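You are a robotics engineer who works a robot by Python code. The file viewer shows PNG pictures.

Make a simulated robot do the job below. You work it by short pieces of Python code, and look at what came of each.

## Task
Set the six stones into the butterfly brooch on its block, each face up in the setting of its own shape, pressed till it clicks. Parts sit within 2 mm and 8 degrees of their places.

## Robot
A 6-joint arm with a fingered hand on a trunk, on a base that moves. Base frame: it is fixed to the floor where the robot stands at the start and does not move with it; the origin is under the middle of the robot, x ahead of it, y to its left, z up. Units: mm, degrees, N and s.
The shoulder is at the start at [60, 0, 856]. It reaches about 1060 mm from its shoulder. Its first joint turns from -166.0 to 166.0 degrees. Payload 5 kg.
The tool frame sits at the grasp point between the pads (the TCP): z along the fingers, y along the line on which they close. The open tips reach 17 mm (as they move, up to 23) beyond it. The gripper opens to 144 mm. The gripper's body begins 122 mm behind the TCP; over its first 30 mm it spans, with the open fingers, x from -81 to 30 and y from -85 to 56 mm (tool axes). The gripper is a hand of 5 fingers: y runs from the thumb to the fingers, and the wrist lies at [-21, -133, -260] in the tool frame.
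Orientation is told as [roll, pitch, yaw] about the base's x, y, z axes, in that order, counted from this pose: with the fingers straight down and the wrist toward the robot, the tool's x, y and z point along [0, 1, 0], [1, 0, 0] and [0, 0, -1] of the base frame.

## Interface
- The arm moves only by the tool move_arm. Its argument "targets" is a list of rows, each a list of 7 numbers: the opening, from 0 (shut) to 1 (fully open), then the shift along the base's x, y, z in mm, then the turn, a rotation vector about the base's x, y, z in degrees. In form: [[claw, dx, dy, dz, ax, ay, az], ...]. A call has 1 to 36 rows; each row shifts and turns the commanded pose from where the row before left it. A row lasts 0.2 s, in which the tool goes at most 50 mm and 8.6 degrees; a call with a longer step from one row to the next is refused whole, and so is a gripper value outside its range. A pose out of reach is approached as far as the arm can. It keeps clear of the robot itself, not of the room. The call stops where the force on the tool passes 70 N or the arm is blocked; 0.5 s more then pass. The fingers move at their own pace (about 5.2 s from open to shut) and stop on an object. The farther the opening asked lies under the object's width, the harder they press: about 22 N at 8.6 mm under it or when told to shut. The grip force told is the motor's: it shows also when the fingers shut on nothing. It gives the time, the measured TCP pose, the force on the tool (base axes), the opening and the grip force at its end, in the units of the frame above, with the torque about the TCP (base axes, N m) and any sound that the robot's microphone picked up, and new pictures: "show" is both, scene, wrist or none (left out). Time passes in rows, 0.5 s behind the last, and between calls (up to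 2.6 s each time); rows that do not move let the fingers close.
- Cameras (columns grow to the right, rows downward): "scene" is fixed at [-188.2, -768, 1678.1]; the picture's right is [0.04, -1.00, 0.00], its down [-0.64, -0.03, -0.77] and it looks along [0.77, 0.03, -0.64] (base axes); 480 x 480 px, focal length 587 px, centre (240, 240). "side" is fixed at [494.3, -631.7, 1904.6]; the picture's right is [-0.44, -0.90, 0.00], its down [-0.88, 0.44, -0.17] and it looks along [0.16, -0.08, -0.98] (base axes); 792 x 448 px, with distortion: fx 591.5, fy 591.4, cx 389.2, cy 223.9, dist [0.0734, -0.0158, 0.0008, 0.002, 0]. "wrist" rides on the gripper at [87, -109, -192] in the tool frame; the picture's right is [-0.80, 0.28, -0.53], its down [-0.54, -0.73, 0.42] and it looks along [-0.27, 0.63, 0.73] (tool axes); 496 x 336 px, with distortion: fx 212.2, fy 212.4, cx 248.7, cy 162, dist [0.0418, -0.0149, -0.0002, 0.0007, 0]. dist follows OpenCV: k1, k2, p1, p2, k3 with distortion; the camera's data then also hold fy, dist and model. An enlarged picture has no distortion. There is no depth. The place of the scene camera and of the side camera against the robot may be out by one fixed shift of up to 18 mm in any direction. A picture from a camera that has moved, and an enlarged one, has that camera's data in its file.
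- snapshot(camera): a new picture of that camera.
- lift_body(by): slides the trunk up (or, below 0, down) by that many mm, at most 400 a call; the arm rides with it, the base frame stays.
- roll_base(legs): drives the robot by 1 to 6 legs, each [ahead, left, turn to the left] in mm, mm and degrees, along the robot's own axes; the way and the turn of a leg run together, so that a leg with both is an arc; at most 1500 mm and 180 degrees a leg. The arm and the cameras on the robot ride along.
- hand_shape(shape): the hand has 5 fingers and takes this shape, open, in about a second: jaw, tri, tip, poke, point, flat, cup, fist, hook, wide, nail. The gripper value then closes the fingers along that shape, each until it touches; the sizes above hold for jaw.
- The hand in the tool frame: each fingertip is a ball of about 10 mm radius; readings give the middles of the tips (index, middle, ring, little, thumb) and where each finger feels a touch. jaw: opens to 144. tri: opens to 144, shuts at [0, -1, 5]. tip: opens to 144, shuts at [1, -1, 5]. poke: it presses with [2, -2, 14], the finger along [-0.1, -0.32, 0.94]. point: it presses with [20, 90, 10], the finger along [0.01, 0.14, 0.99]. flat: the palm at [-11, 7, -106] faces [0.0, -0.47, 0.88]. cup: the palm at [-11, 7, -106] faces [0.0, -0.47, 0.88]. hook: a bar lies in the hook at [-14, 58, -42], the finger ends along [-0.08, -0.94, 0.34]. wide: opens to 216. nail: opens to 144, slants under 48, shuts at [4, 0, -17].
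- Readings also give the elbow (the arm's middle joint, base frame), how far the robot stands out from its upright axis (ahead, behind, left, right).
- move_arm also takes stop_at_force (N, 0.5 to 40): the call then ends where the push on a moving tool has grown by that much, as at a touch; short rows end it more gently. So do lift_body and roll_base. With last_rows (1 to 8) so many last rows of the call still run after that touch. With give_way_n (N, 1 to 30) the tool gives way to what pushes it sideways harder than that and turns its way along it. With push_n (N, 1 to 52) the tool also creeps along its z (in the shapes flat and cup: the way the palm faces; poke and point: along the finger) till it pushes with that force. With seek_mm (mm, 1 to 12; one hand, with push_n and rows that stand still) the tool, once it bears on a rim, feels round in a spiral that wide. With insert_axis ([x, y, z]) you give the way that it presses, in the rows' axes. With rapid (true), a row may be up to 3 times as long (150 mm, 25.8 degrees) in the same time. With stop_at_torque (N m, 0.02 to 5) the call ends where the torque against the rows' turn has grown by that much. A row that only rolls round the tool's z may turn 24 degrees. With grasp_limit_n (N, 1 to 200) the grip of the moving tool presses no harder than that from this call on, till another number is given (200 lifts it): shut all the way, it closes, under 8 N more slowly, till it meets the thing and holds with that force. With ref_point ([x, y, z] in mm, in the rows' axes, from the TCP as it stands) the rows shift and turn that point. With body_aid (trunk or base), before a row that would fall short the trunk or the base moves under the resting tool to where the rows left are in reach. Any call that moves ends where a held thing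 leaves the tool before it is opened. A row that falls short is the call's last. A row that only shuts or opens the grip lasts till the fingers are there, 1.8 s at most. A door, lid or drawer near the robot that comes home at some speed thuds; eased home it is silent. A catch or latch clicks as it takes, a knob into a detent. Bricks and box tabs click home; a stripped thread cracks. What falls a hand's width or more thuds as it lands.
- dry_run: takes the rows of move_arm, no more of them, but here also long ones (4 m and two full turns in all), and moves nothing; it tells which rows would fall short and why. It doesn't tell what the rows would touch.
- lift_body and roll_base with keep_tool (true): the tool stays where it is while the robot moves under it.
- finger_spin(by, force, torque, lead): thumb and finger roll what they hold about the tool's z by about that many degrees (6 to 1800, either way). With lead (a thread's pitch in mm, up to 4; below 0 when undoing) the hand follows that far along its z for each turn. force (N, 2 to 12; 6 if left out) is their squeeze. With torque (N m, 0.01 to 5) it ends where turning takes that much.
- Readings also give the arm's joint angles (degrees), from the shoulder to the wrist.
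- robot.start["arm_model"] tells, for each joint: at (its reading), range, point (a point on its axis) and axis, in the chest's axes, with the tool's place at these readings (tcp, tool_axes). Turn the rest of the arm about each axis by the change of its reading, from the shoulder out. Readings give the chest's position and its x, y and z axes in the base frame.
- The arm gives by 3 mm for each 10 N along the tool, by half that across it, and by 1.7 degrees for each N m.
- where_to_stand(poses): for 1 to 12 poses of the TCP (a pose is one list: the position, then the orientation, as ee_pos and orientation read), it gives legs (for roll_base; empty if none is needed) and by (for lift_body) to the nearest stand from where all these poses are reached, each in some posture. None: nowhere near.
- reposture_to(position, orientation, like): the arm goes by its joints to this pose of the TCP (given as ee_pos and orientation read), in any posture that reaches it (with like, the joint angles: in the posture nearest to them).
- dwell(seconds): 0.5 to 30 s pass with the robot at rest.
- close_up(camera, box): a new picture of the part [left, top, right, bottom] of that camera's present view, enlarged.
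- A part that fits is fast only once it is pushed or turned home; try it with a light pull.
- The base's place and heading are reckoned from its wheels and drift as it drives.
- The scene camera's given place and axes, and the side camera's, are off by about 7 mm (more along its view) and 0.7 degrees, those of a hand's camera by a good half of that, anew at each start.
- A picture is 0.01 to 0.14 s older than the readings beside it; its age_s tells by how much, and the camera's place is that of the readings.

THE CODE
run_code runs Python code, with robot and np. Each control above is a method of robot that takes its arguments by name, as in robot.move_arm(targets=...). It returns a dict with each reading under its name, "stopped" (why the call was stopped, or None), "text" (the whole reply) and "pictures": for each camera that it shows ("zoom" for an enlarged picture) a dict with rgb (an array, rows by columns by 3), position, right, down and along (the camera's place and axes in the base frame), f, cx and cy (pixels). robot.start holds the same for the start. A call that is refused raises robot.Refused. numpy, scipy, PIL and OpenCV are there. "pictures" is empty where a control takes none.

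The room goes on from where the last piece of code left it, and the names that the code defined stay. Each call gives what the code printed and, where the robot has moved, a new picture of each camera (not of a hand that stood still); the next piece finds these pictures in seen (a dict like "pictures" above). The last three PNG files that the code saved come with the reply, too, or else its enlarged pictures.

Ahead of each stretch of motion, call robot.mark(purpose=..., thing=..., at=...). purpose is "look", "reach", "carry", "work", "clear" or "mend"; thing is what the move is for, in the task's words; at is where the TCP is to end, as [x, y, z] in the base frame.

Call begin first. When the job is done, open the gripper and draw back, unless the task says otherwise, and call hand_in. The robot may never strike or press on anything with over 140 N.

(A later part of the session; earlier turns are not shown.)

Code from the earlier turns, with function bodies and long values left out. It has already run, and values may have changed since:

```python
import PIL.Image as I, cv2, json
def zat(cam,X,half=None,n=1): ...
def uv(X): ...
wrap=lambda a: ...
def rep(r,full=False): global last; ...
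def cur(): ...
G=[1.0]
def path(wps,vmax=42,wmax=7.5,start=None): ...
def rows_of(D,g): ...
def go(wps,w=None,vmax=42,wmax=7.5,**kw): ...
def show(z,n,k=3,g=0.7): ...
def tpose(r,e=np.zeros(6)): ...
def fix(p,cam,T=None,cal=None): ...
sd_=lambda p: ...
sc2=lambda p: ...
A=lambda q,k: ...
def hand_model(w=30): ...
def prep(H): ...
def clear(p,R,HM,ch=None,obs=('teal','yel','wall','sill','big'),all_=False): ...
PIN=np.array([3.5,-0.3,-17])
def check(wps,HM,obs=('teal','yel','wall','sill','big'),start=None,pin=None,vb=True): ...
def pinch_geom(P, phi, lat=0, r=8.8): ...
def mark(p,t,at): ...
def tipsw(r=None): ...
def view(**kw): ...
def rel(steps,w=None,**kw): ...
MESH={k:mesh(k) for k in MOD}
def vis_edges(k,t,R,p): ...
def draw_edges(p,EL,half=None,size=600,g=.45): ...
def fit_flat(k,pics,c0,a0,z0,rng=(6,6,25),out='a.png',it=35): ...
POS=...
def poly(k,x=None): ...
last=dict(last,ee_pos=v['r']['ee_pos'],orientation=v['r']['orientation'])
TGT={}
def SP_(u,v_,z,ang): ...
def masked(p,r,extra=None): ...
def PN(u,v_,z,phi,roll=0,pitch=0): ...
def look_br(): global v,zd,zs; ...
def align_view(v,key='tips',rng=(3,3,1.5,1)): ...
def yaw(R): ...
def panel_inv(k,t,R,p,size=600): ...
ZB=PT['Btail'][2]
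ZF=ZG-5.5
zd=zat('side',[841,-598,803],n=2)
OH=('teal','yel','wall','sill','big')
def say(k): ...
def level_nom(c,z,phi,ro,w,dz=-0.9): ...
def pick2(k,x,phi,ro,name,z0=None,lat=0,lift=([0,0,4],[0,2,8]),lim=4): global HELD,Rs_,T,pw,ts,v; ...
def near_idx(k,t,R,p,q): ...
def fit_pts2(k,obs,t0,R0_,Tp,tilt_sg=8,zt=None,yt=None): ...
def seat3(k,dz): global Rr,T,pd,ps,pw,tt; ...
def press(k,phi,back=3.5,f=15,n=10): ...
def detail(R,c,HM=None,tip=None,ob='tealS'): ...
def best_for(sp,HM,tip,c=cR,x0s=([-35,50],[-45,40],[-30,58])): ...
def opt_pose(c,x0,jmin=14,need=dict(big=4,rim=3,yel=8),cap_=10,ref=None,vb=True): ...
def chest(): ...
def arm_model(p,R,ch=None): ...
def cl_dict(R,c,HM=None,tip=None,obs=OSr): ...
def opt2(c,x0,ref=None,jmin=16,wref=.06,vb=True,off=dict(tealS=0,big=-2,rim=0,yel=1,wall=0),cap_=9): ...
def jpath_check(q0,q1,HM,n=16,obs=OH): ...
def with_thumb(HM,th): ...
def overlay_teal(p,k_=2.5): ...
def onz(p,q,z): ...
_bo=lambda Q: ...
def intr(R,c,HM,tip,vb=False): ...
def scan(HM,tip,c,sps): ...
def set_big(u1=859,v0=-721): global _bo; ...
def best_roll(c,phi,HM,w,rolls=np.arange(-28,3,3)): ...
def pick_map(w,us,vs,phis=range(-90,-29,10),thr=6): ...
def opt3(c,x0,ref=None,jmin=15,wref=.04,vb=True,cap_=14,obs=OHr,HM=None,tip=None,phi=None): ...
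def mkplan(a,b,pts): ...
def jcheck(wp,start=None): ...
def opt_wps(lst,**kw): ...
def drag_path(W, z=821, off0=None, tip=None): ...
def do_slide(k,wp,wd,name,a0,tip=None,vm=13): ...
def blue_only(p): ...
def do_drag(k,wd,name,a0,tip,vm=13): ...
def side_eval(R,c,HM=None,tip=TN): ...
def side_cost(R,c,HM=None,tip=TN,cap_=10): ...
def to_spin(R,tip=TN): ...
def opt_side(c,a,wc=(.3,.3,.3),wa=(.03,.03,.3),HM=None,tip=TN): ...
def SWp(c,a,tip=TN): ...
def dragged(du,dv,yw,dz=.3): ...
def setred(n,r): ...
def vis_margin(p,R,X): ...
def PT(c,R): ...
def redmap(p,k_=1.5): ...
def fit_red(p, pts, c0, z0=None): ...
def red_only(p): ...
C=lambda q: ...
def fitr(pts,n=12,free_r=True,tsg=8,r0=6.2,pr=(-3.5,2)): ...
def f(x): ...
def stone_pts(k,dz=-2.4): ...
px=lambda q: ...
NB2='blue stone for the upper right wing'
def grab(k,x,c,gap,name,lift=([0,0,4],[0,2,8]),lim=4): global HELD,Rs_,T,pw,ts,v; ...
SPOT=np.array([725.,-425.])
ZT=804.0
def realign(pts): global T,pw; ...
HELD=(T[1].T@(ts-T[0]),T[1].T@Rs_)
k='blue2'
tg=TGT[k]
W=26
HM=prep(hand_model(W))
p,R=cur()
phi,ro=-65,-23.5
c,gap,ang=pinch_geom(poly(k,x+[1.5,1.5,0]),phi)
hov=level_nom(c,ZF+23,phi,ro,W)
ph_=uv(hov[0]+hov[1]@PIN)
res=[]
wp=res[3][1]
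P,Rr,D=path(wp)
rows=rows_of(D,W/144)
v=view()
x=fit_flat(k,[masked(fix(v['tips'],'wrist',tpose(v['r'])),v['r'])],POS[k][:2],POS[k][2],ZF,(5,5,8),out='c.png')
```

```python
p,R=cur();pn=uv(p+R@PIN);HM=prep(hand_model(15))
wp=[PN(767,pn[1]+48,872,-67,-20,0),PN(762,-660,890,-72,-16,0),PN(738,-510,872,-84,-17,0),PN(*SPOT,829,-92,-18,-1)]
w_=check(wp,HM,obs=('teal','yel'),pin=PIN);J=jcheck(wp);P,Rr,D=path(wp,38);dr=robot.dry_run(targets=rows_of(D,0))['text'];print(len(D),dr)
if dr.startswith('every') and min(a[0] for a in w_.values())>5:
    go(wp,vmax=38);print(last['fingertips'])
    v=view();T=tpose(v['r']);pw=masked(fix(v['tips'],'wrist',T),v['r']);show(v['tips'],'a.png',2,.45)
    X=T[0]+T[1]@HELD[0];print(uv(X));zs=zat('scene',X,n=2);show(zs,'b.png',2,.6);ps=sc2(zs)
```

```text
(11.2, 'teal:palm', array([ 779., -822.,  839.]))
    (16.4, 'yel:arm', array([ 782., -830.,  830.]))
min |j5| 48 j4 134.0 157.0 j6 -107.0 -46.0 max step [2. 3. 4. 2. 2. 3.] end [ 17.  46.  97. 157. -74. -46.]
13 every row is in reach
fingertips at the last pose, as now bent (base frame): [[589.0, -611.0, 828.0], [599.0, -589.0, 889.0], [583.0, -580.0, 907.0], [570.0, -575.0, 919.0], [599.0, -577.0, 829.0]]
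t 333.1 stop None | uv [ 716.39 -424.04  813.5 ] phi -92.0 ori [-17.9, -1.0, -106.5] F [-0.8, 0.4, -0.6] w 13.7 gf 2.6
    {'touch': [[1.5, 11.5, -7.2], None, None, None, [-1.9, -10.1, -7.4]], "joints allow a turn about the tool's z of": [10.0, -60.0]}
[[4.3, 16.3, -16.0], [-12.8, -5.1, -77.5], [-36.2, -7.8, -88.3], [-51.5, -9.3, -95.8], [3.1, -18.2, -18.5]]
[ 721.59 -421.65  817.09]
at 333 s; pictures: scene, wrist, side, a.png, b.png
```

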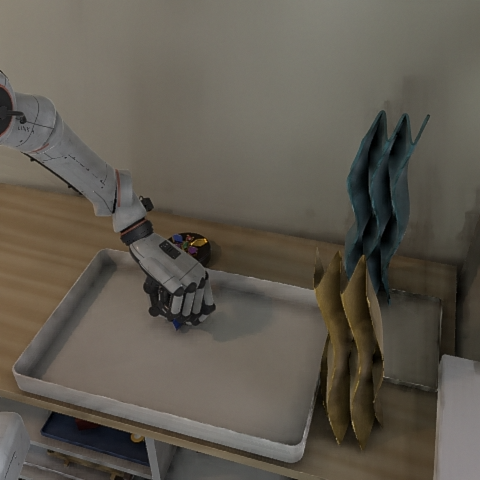

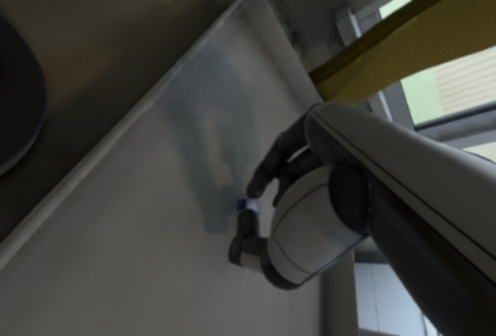

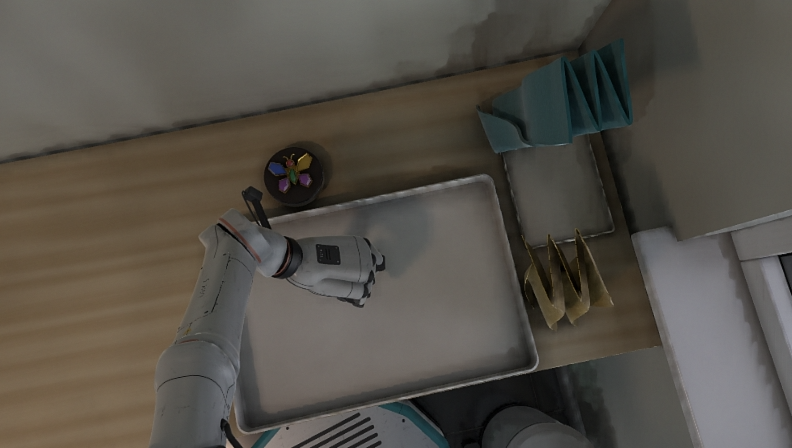

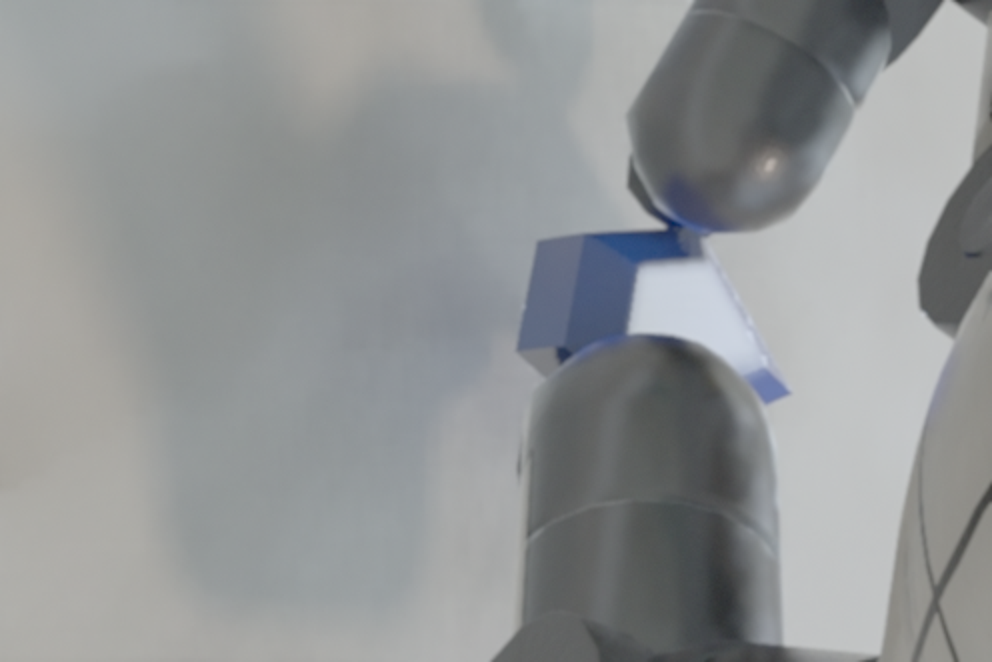

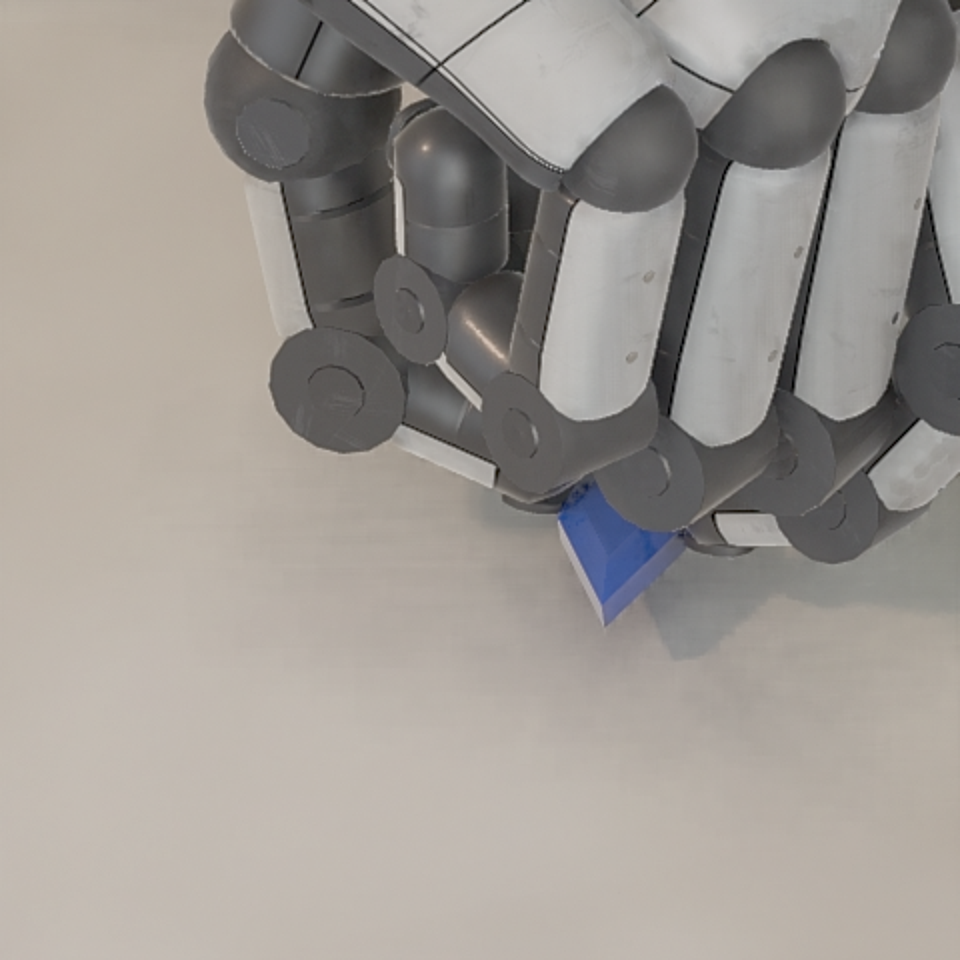

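```python
rel([[0,0,-4],[0,0,-4],[0,0,-2]]+[[0,0,-1.3]]*6,stop_at_force=2.5);print(tipsw())
v=view();T=tpose(v['r']);show(v['tips'],'a.png',2,.45);X=T[0]+T[1]@HELD[0];print(uv(X))
x=fit_flat(k,[masked(fix(v['tips'],'wrist',T),v['r'])],uv(X)[:2],yaw(T[1]@HELD[1]),ZT,(3,3,6),out='c.png')
POS[k]=x;phi=wrap(POS[k][2]+165.1);ro=-5;W=26;print(POS[k],phi)
c,gap,ang=pinch_geom(poly(k),phi,-1);print(gap,ang);hov=level_nom(c,ZT+23,phi,ro,W)
p,R=cur()
wp=[(p+[0,0,11],R),PN(*c,834,-40,-11,-4),PN(*c,833,20,-7,-4),hov]
check(wp,prep(hand_model(W)),obs=('teal','yel'),pin=PIN)
J=jcheck(wp);P,Rr,D=path(wp);rows=[[W/144,0,0,0,0,0,0]]+rows_of(D,W/144);dr=robot.dry_run(targets=rows)['text'];print(len(rows),dr,D[:3].round(1))
```

```text
t 334.9 stop stopped in row 7: the force on the tool changed by as much as was asked; the commanded pose now lies on the row's line, as far along as the tool got | uv [ 715.65 -425.98  801.7 ] phi -92.1 ori [-18.0, -0.8, -106.6] F [1.2, -0.1, -0.3] w 14.4 gf 2.9
    {'touch': [[2.4, 10.4, -6.9], None, None, None, [-2.8, -10.7, -8.2]], "joints allow a turn about the tool's z of": [10.0, -60.0], 'stopped in row 7': "the force on the tool changed by as much as was asked; the commanded pose now lies on the row's line, as far along as the tool got"}
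[array([ 724.09, -442.41,  815.81]), array([ 725.2 , -406.49,  818.22])]
[ 721.15 -423.18  805.44]
blue2 uv,angle [ 719.44 -424.18  -76.55] score 0.27
[ 719.44 -424.18  -76.55] 88.55305778272884
17.70000000000236 [[0.1, 3.0, 12.3, 5.2], [0.8, 0.0, 21.2, 0.0]]
    (70.1, 'yel:arm', array([ 721., -425.,  828.]))
    (118.3, 'teal:arm', array([ 721., -425.,  828.]))
min |j5| 27 j4 -119.0 157.0 j6 -49.0 54.0 max step [1. 1. 3. 8. 3. 4.] end [  46.   48.   93. -119.  -74.   53.]
33 every row is in reach
fingertips at the last pose, as now bent (base frame): [[596.0, -575.0, 827.0], [600.0, -601.0, 888.0], [621.0, -610.0, 901.0], [635.0, -617.0, 910.0], [586.0, -610.0, 829.0]] [[-0.  -0.  11.1 -0.  -0.   0. ]
 [-0.  -0.1  1.2 -0.1 -0.1  1. ]
 [-0.  -0.5  1.2 -0.4 -0.4  3.3]]
at 335 s; pictures: scene, wrist, side, a.png, c.png
```

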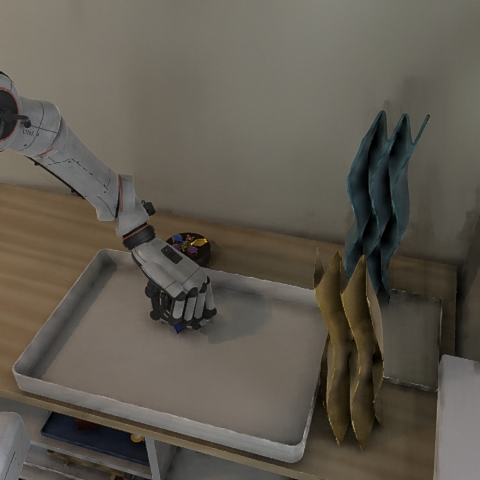

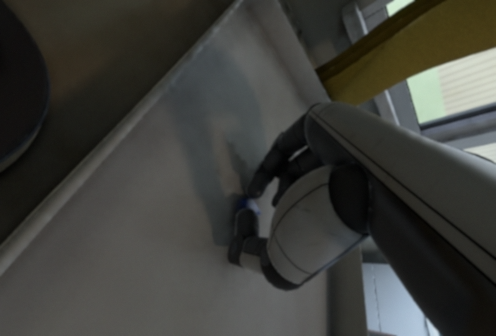

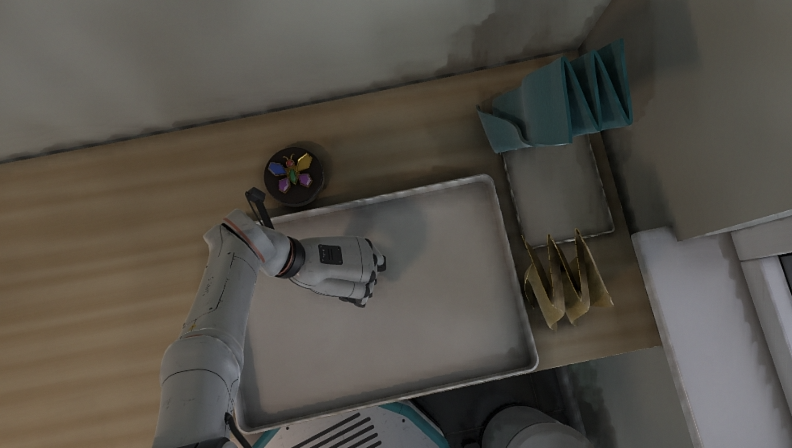

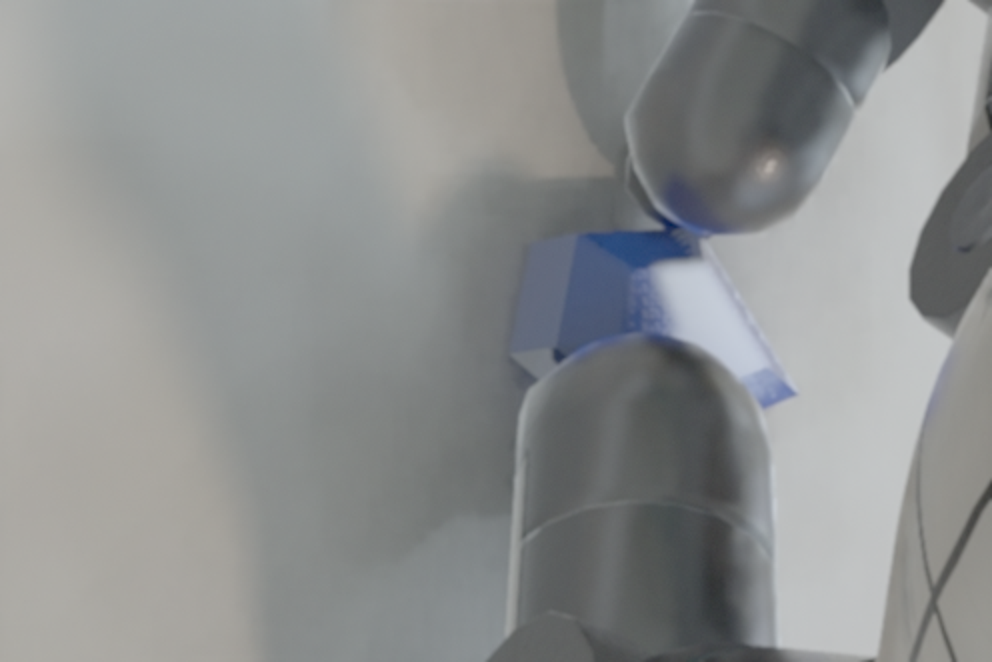

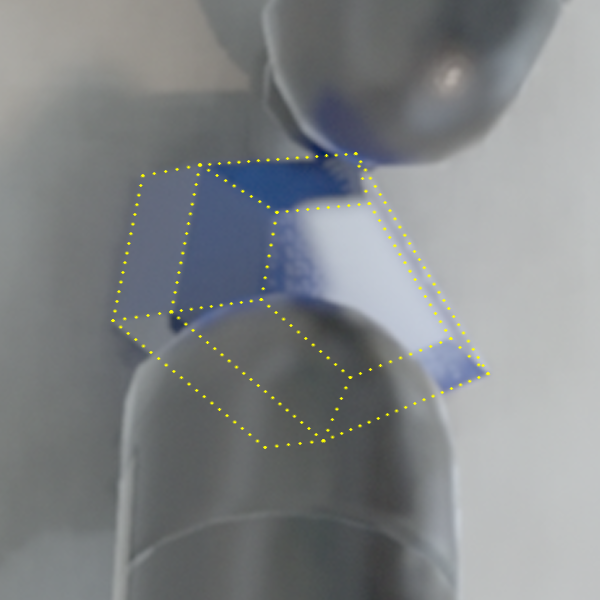

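```python
mark('reach',NB2,hov[0]-[0,0,11]);G[0]=W/144
rep(robot.move_arm(targets=rows));print(last['fingertips'],tipsw())
v=view();show(v['tips'],'a.png',2,.45)
x=fit_flat(k,[masked(fix(v['tips'],'wrist',tpose(v['r'])),v['r'])],POS[k][:2],POS[k][2],ZT,(5,5,8),out='c.png')
```

```text
t 342.8 stop None | uv [ 726.26 -423.86  811.7 ] phi 87.9 ori [-4.6, -1.3, 73.4] F [0.2, 0.0, -0.5] w 25.7 gf 0.0
    {"joints allow a turn about the tool's z of": [210.0, -100.0]}
[[2.9, 23.1, -14.8], [-11.5, -5.2, -67.4], [-35.6, -9.6, -78.8], [-51.2, -13.1, -88.7], [3.3, -23.4, -18.3]] [array([ 723.02, -400.96,  826.74]), array([ 720.63, -447.47,  829.14])]
blue2 uv,angle [ 718.39 -424.29  -76.71] score 0.43
at 343 s; pictures: scene, wrist, side, a.png, c.png
```

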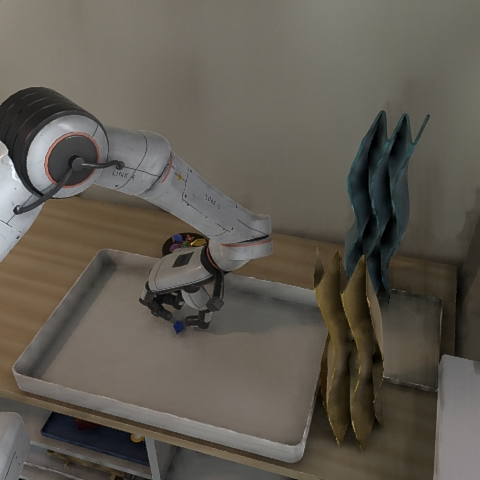

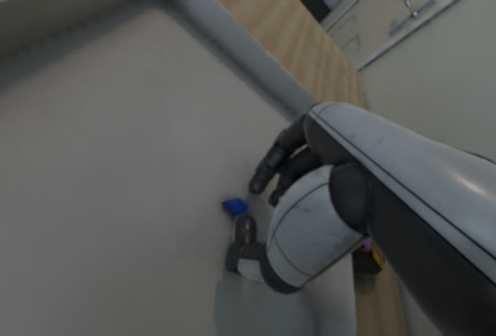

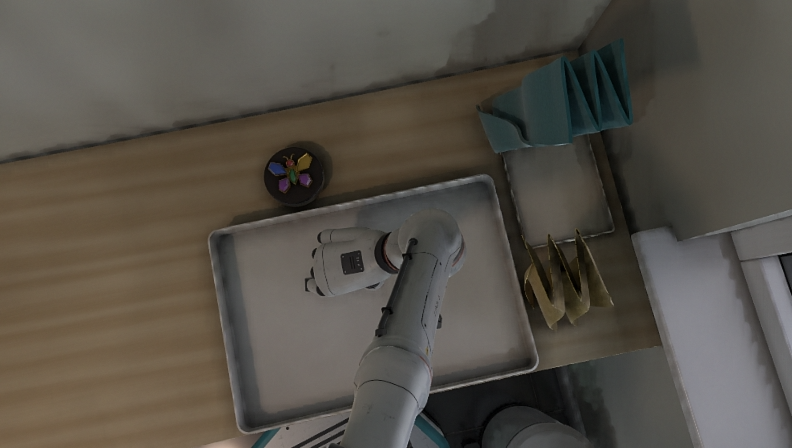

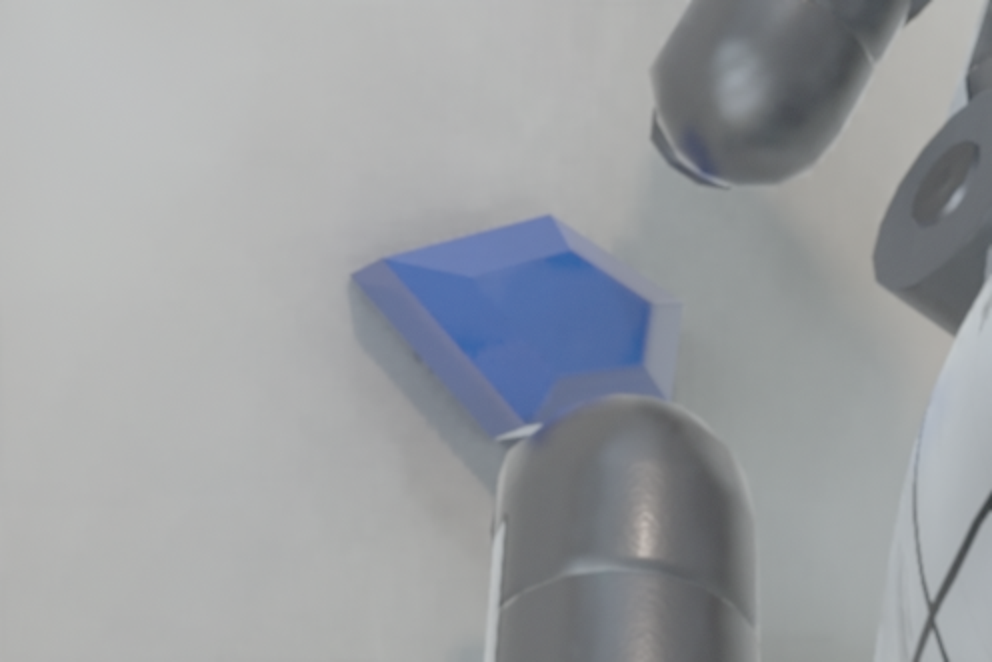

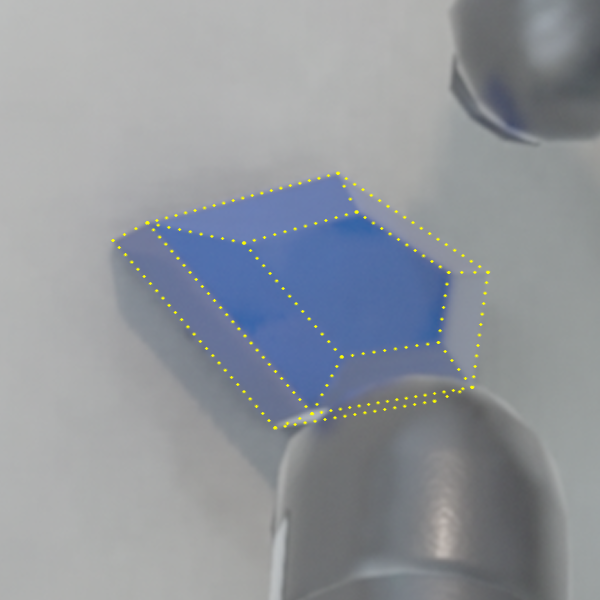

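```python
DEST=[*TGT[k][:2],828];phi=wrap(x[2]+165.1)
if pick2(k,x,phi,ro,NB2,z0=ZT,lat=-1.5,lift=([0,0,4],[0,0,8])):
    HM=prep(hand_model(14));fin=SP_(*tg[:2],ZB+10,tg[2]);p,R=cur();pn=uv(p+R@PIN)
    yv=uv(fin[1][:,1]);print('place phi',np.degrees(np.arctan2(yv[1],yv[0])))
    wp=[PN(762,-420,868,78,-5,-1),PN(880,-400,882,47,-5,-1),fin]
    P,Rr,D=path(wp,10,2.5);S,lab=HM;o=[]
    for a,b in zip(P,Rr):
        Q=uv(a+S[:,:3]@b.T);o.append((np.hypot(np.maximum(abs(Q[:,0]-853)-8,0),np.maximum(Q[:,2]-847.5,0))-S[:,3]).min())
    print('rim',min(o));check(wp,HM,obs=('wall','teal','yel'),pin=PIN);J=jcheck(wp);P,Rr,D=path(wp,36);dr=robot.dry_run(targets=rows_of(D,0))['text'];print(len(D),dr)
```

```text
t 345.5 stop stopped in row 10: the force on the tool changed by as much as was asked; the commanded pose now lies on the row's line, as far along as the tool got | uv [ 723.36 -425.44  799.7 ] phi 89.4 ori [-5.1, -3.0, 74.9] F [0.0, -0.2, 1.2] w 26.0 gf 0.1
    {'touch': [[7.8, 18.3, -4.4], None, None, None, None], "joints allow a turn about the tool's z of": [210.0, -100.0], 'stopped in row 10': "the force on the tool changed by as much as was asked; the commanded pose now lies on the row's line, as far along as the tool got"}
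[array([ 718.4 , -403.42,  816.27]), array([ 718.19, -449.69,  816.38])]
t 347.3 stop None | uv [ 723.17 -425.49  799.9 ] phi 89.4 ori [-5.1, -3.0, 74.9] F [0.2, 0.0, 3.2] w 14.2 gf 3.7
    {'mean force': [-0.2, -0.2, 1.08], 'touch': [[3.5, 9.4, -11.0], None, None, None, [3.2, -11.6, -11.8]], "joints allow a turn about the tool's z of": [210.0, -100.0]}
[[4.4, 15.4, -15.9], [-12.2, -5.0, -77.2], [-34.7, -7.1, -87.9], [-52.0, -8.6, -95.6], [2.8, -20.3, -18.4]] expected gap 17.7
t 348.2 stop None | uv [ 723.59 -423.93  809.1 ] phi 89.4 ori [-5.3, -2.9, 74.9] F [0.9, -0.2, -0.5] w 12.4 gf 4.4
    {'touch': [[1.6, 9.0, -8.0], None, None, None, [2.8, -11.5, -9.1]], "joints allow a turn about the tool's z of": [210.0, -100.0]}
held blue2 [ 0.04 -0.14  2.12] score 0.34
held blue2 [ 0.16 -1.19 -2.05 -8.75 -2.14] score 0.32
HELD [ 6.   -1.69 -5.26]
place phi 25.602344491458297
rim 22.356562631682323
    (63.9, 'yel:arm', array([ 719., -425.,  826.]))
    (69.7, 'wall:index', array([ 953., -386.,  854.]))
    (111.5, 'teal:arm', array([ 719., -425.,  826.]))
min |j5| 29 j4 -118.0 -110.0 j6 52.0 90.0 max step [1. 2. 1. 1. 4. 4.] end [  32.   52.   81. -110.  -29.   90.]
10 every row is in reach
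fingertips at the last pose, as now bent (base frame): [[841.0, -610.0, 853.0], [819.0, -624.0, 916.0], [819.0, -648.0, 929.0], [821.0, -663.0, 939.0], [805.0, -617.0, 854.0]]
at 348 s; pictures: scene, wrist, side, b.png, a.png
```

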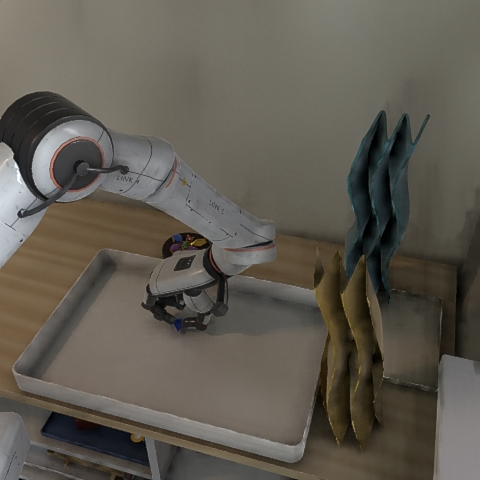

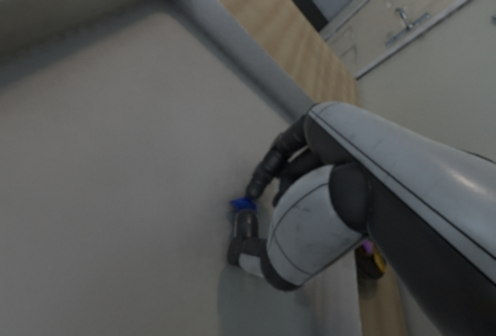

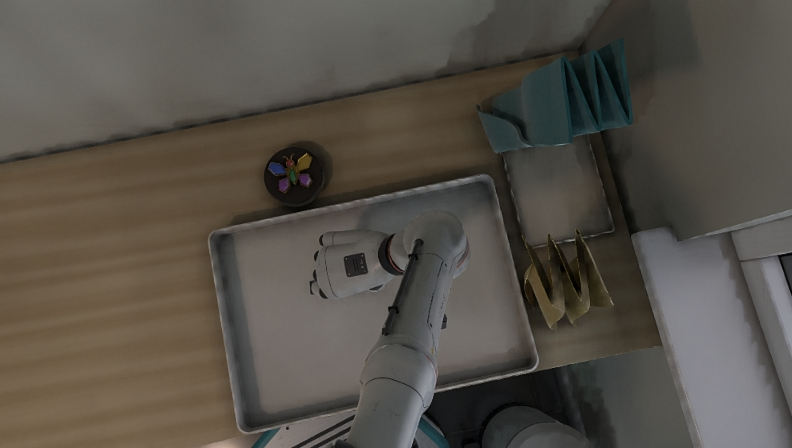

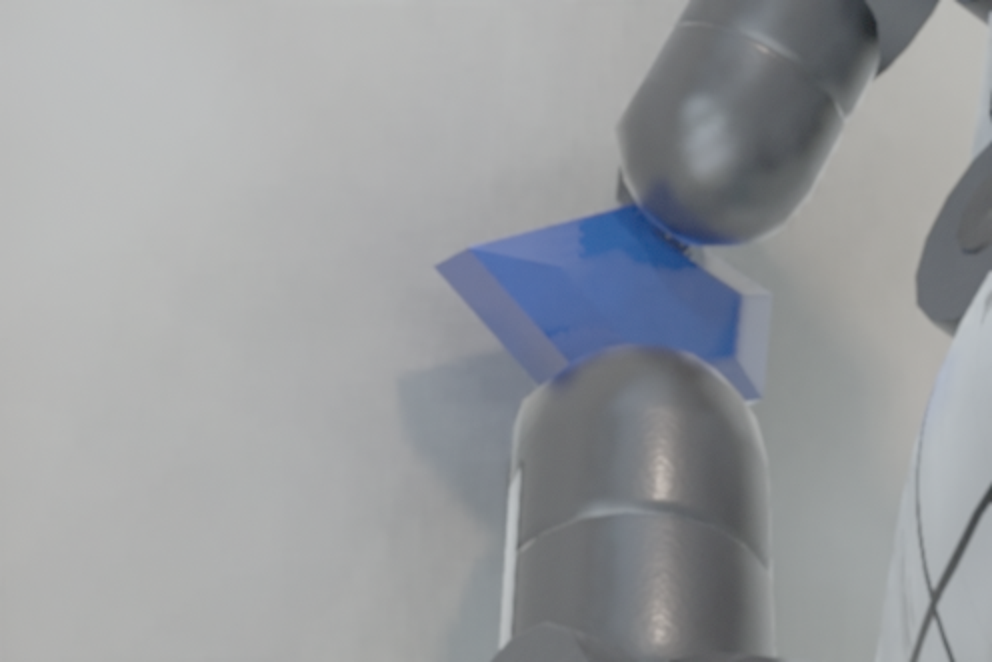

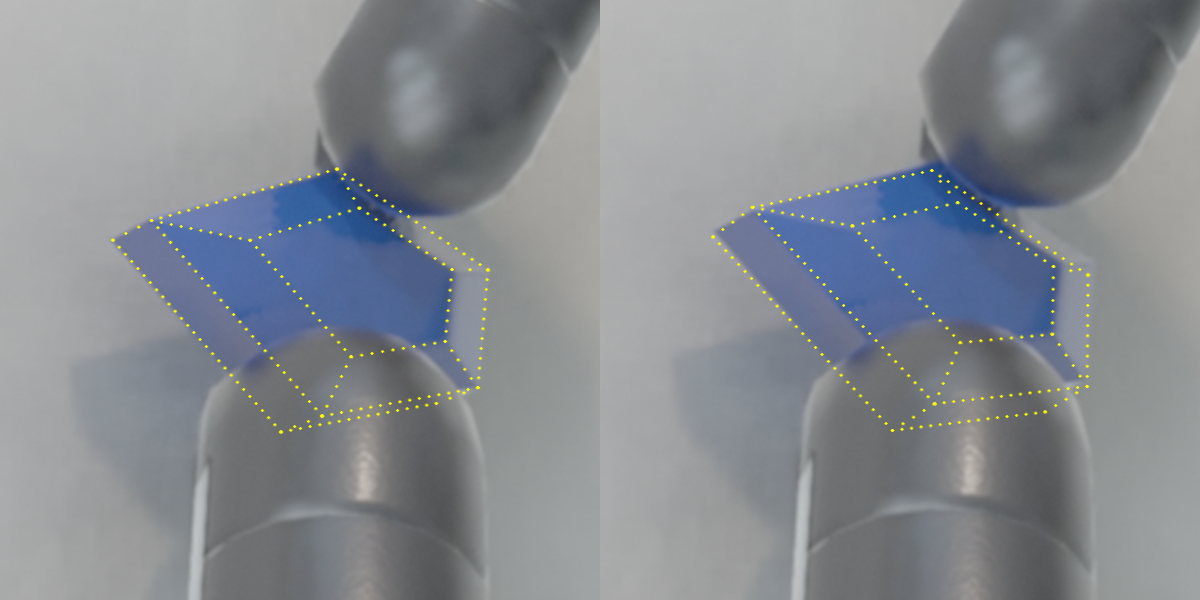

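```python
go(wp,vmax=36);print(last['fingertips'])
look_br();imb=align_view(v);T=tpose(v['ra']);pw=masked(fix(v['tips'],'wrist',T),v['ra']);ps=masked(sc2(zs),v['ra']);pd=masked(sd_(zd),v['ra'])
ts,Rs_=T[0]+T[1]@HELD[0],T[1]@HELD[1];say(k)
I.fromarray(np.hstack([draw_edges(p,[vis_edges(k,ts,Rs_,p)]) for p in(pw,ps)]+[imb])).save('c.png')
```

```text
t 350.6 stop None | uv [ 956.02 -391.29  837.2 ] phi 25.5 ori [-4.9, -2.9, 11.0] F [-0.1, 0.1, -0.3] w 12.4 gf 4.4
    {'touch': [[1.4, 9.1, -7.9], None, None, None, [3.3, -12.3, -8.3]], "joints allow a turn about the tool's z of": [30.0, -60.0]}
[[4.2, 16.6, -15.0], [-11.6, -4.8, -78.3], [-35.7, -8.1, -88.8], [-52.2, -9.2, -97.3], [2.8, -20.3, -18.4]]
brooch seen off by [-0.27  0.39 -0.3 ] score 0.43
stone [ 0.39 -0.76  9.08] yaw err 0.3 up [ 0.   -0.01  1.  ] in tool [ 6.   -1.69 -5.26] 
corner heights [9.19 9.06 8.98 9.   9.11] tips [array([ 968.15, -379.05,   19.84]), array([ 935.31, -396.19,   21.49])]
at 351 s; pictures: scene, wrist, side, a.png, b.png, c.png
```

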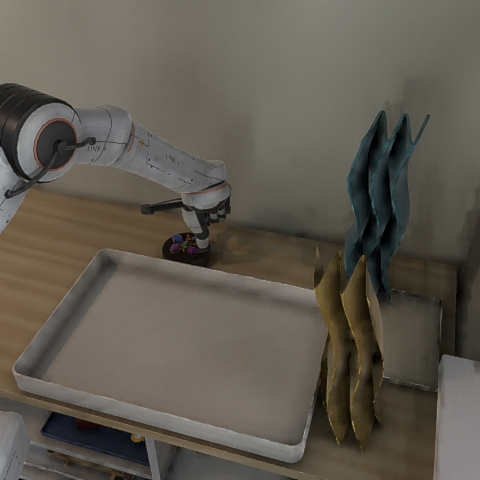

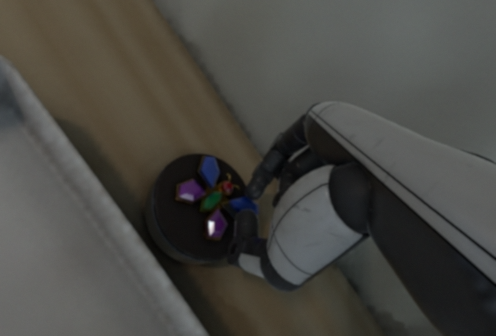

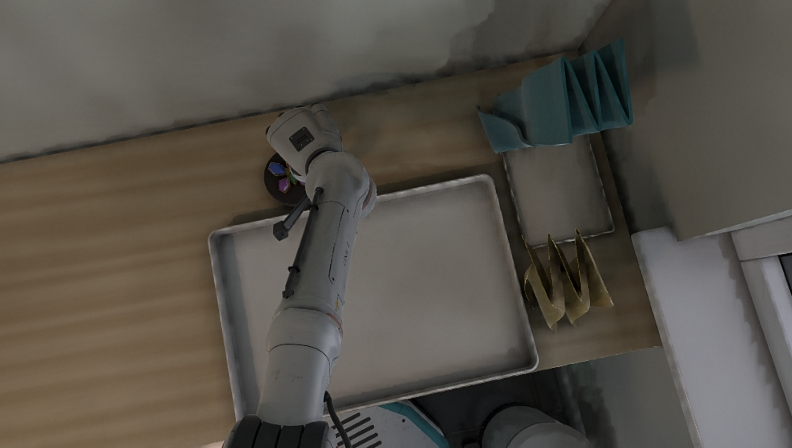

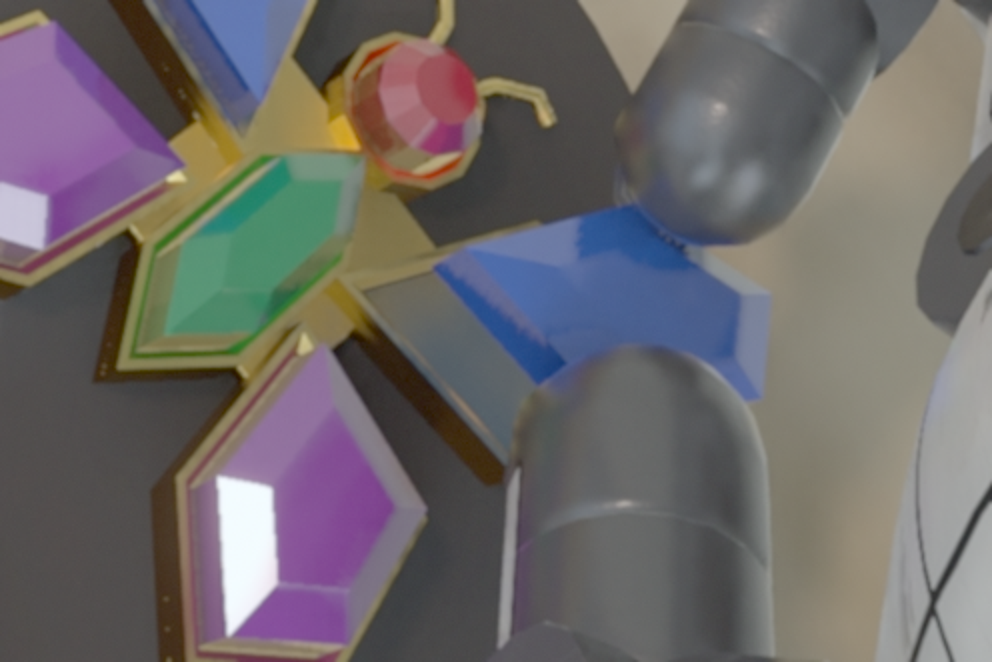

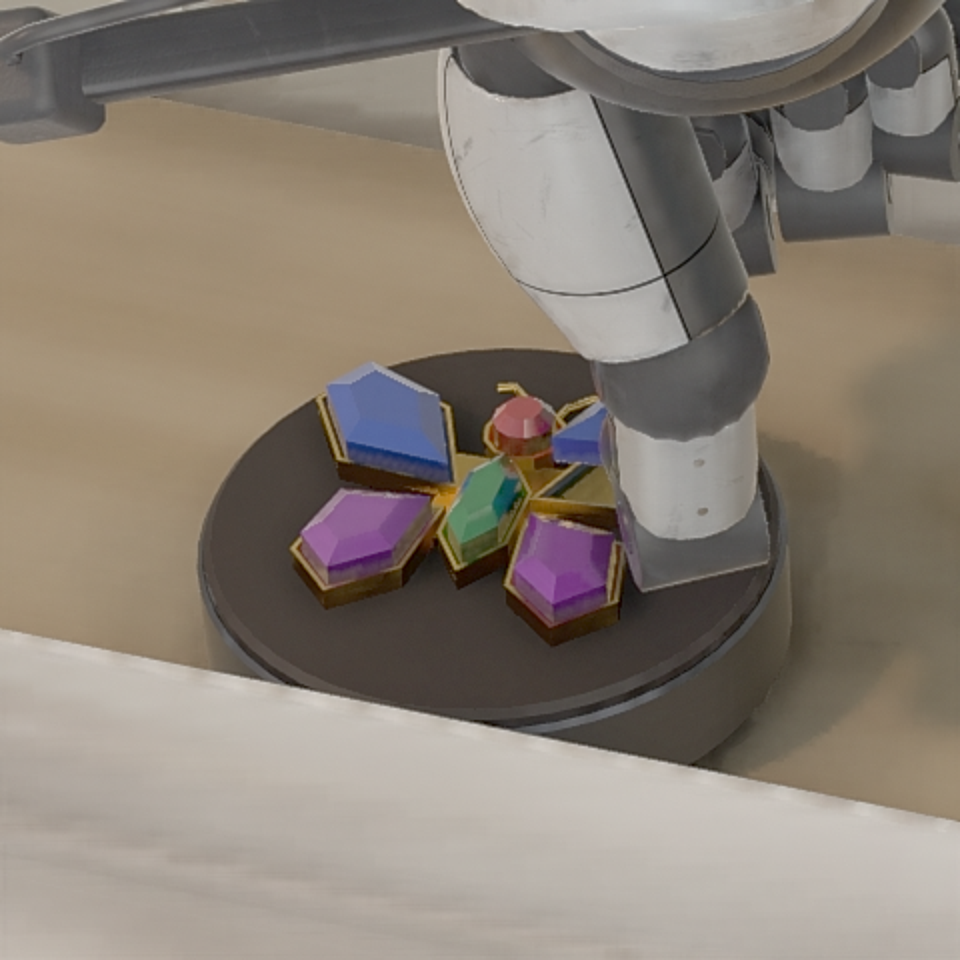

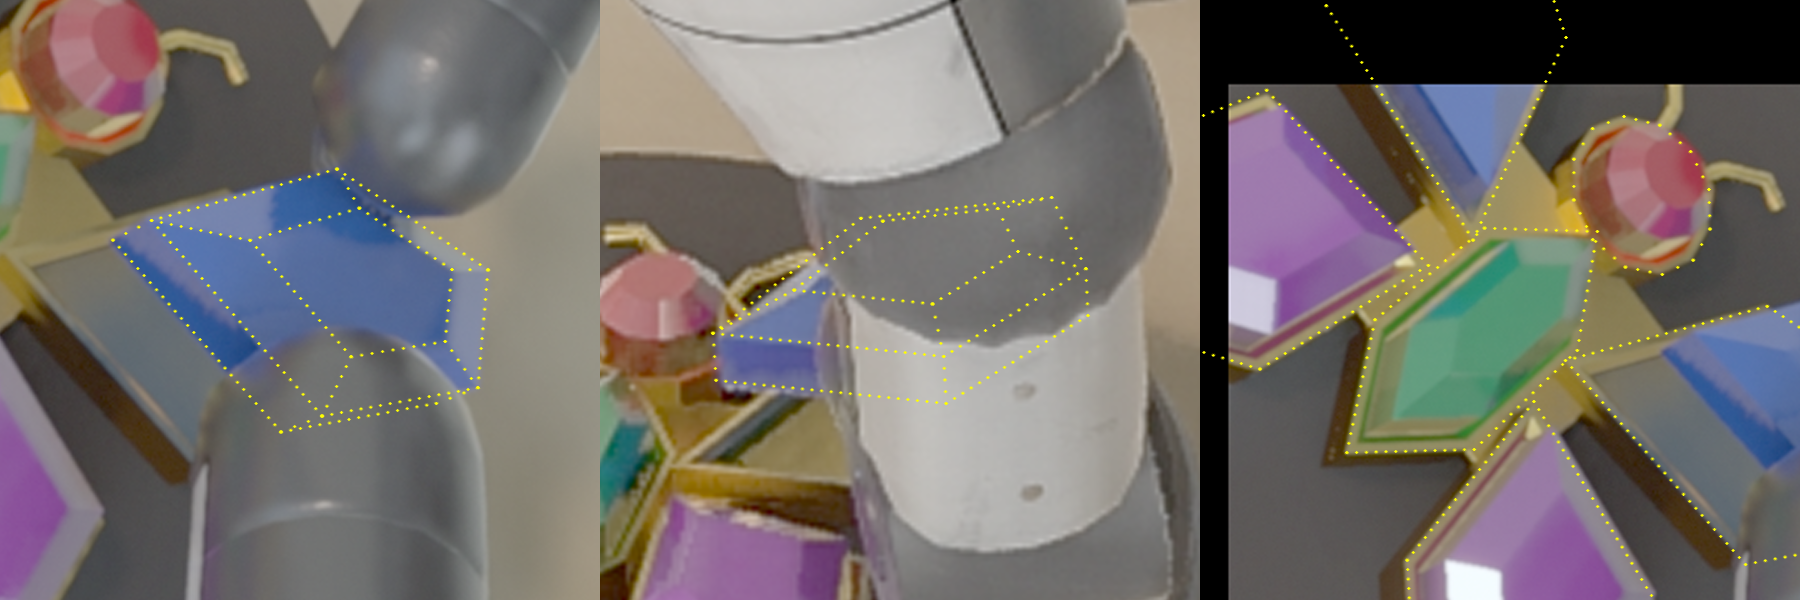

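```python
inv=panel_inv(k,ts,Rs_,ps)
obs=[(pw,i,A(q,2),1) for i,q in((0,(435,267)),(5,(468,249)),(9,(632,205)),(8,(770,293)),(7,(762,398)),(13,(740,293)),(12,(735,357)),(10,(556,266)))]+[(ps,i,inv(q),.7) for i,q in((5,(720,334)),(0,(721,383)))]
ts,Rs_=fit_pts2(k,obs,ts,Rs_,T,zt=(-4.2,1.2),yt=(-1.2,1));say(k)
print((uv(MESH[k][0][:5]@Rs_.T+ts)[:,:2]-poly(k,TGT[k])).round(2))
I.fromarray(np.hstack([draw_edges(p,[vis_edges(k,ts,Rs_,p)]) for p in(pw,ps)])).save('c.png')
```

```text
res [-0.1  0.5  0.5 -0.1  1.  -0.5  0.2  0.4  0.5  0.1 -0.9 -0.2 -1.  -0.4  0.7 -0.1 -0.9  0.8  0.2  0.3 -0.2  0.1 -0.  -0.3 -0.3]
stone [ 0.85 -1.14  8.4 ] yaw err 0.0 up [0.02 0.02 1.  ] in tool [ 5.52 -1.47 -4.53] 
corner heights [8.35 8.68 8.56 8.28 8.13] tips [array([ 968.15, -379.05,   19.84]), array([ 935.31, -396.19,   21.49])]
[[ 0.84 -1.15]
 [ 0.86 -1.15]
 [ 0.86 -1.14]
 [ 0.85 -1.14]
 [ 0.84 -1.14]]
at 351 s; pictures: c.png
```

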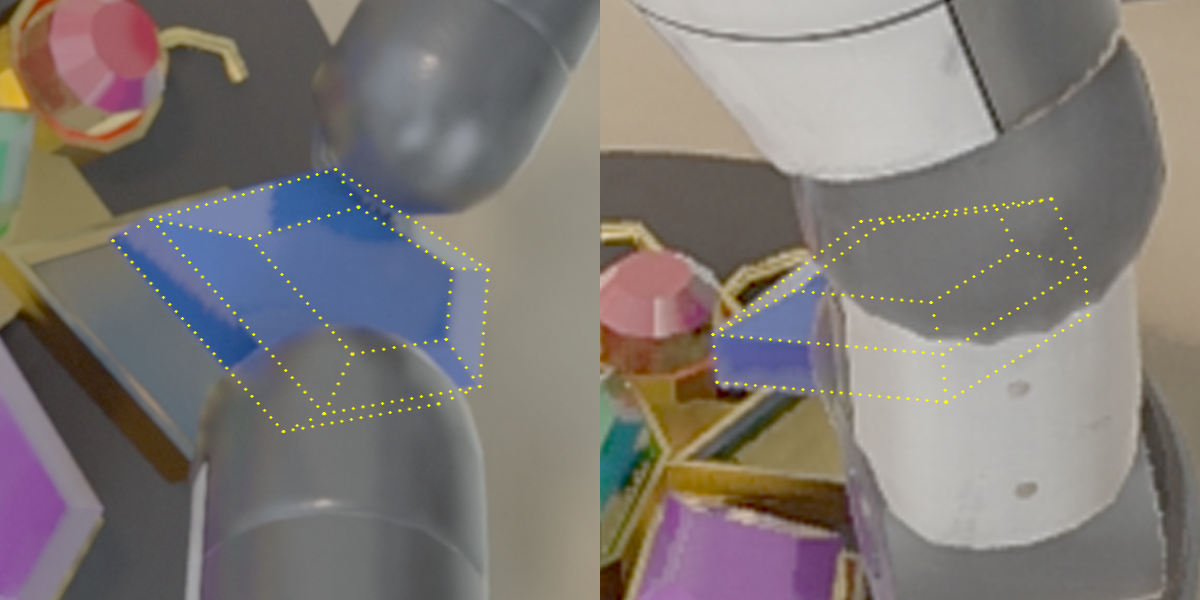

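```python
HELD=(T[1].T@(ts-T[0]),T[1].T@Rs_)
rel([[-.45,.6,-2.5],[-.4,.55,-3],[0,0,-1.7]],stop_at_force=2.5)
seat3(k,1.2);ts,Rs_=T[0]+T[1]@HELD[0],T[1]@HELD[1]
```

```text
t 352.3 stop None | uv [ 954.93 -391.06  830.2 ] phi 25.6 ori [-5.3, -3.1, 11.1] F [0.5, 0.4, 0.5] w 12.3 gf 4.4
    {'touch': [[2.3, 8.5, -7.6], None, None, None, [2.3, -11.5, -9.2]], "joints allow a turn about the tool's z of": [20.0, -60.0]}
brooch seen off by [ 0.42 -0.47  0.01] score 0.43
by HELD [-1.21 -0.67  3.2 ] tips [array([13.1,  7. , 13.9]), array([-18.8,  -9.3,  16.5])]
at 352 s; pictures: scene, wrist, side, a.png, b.png, c.png
```

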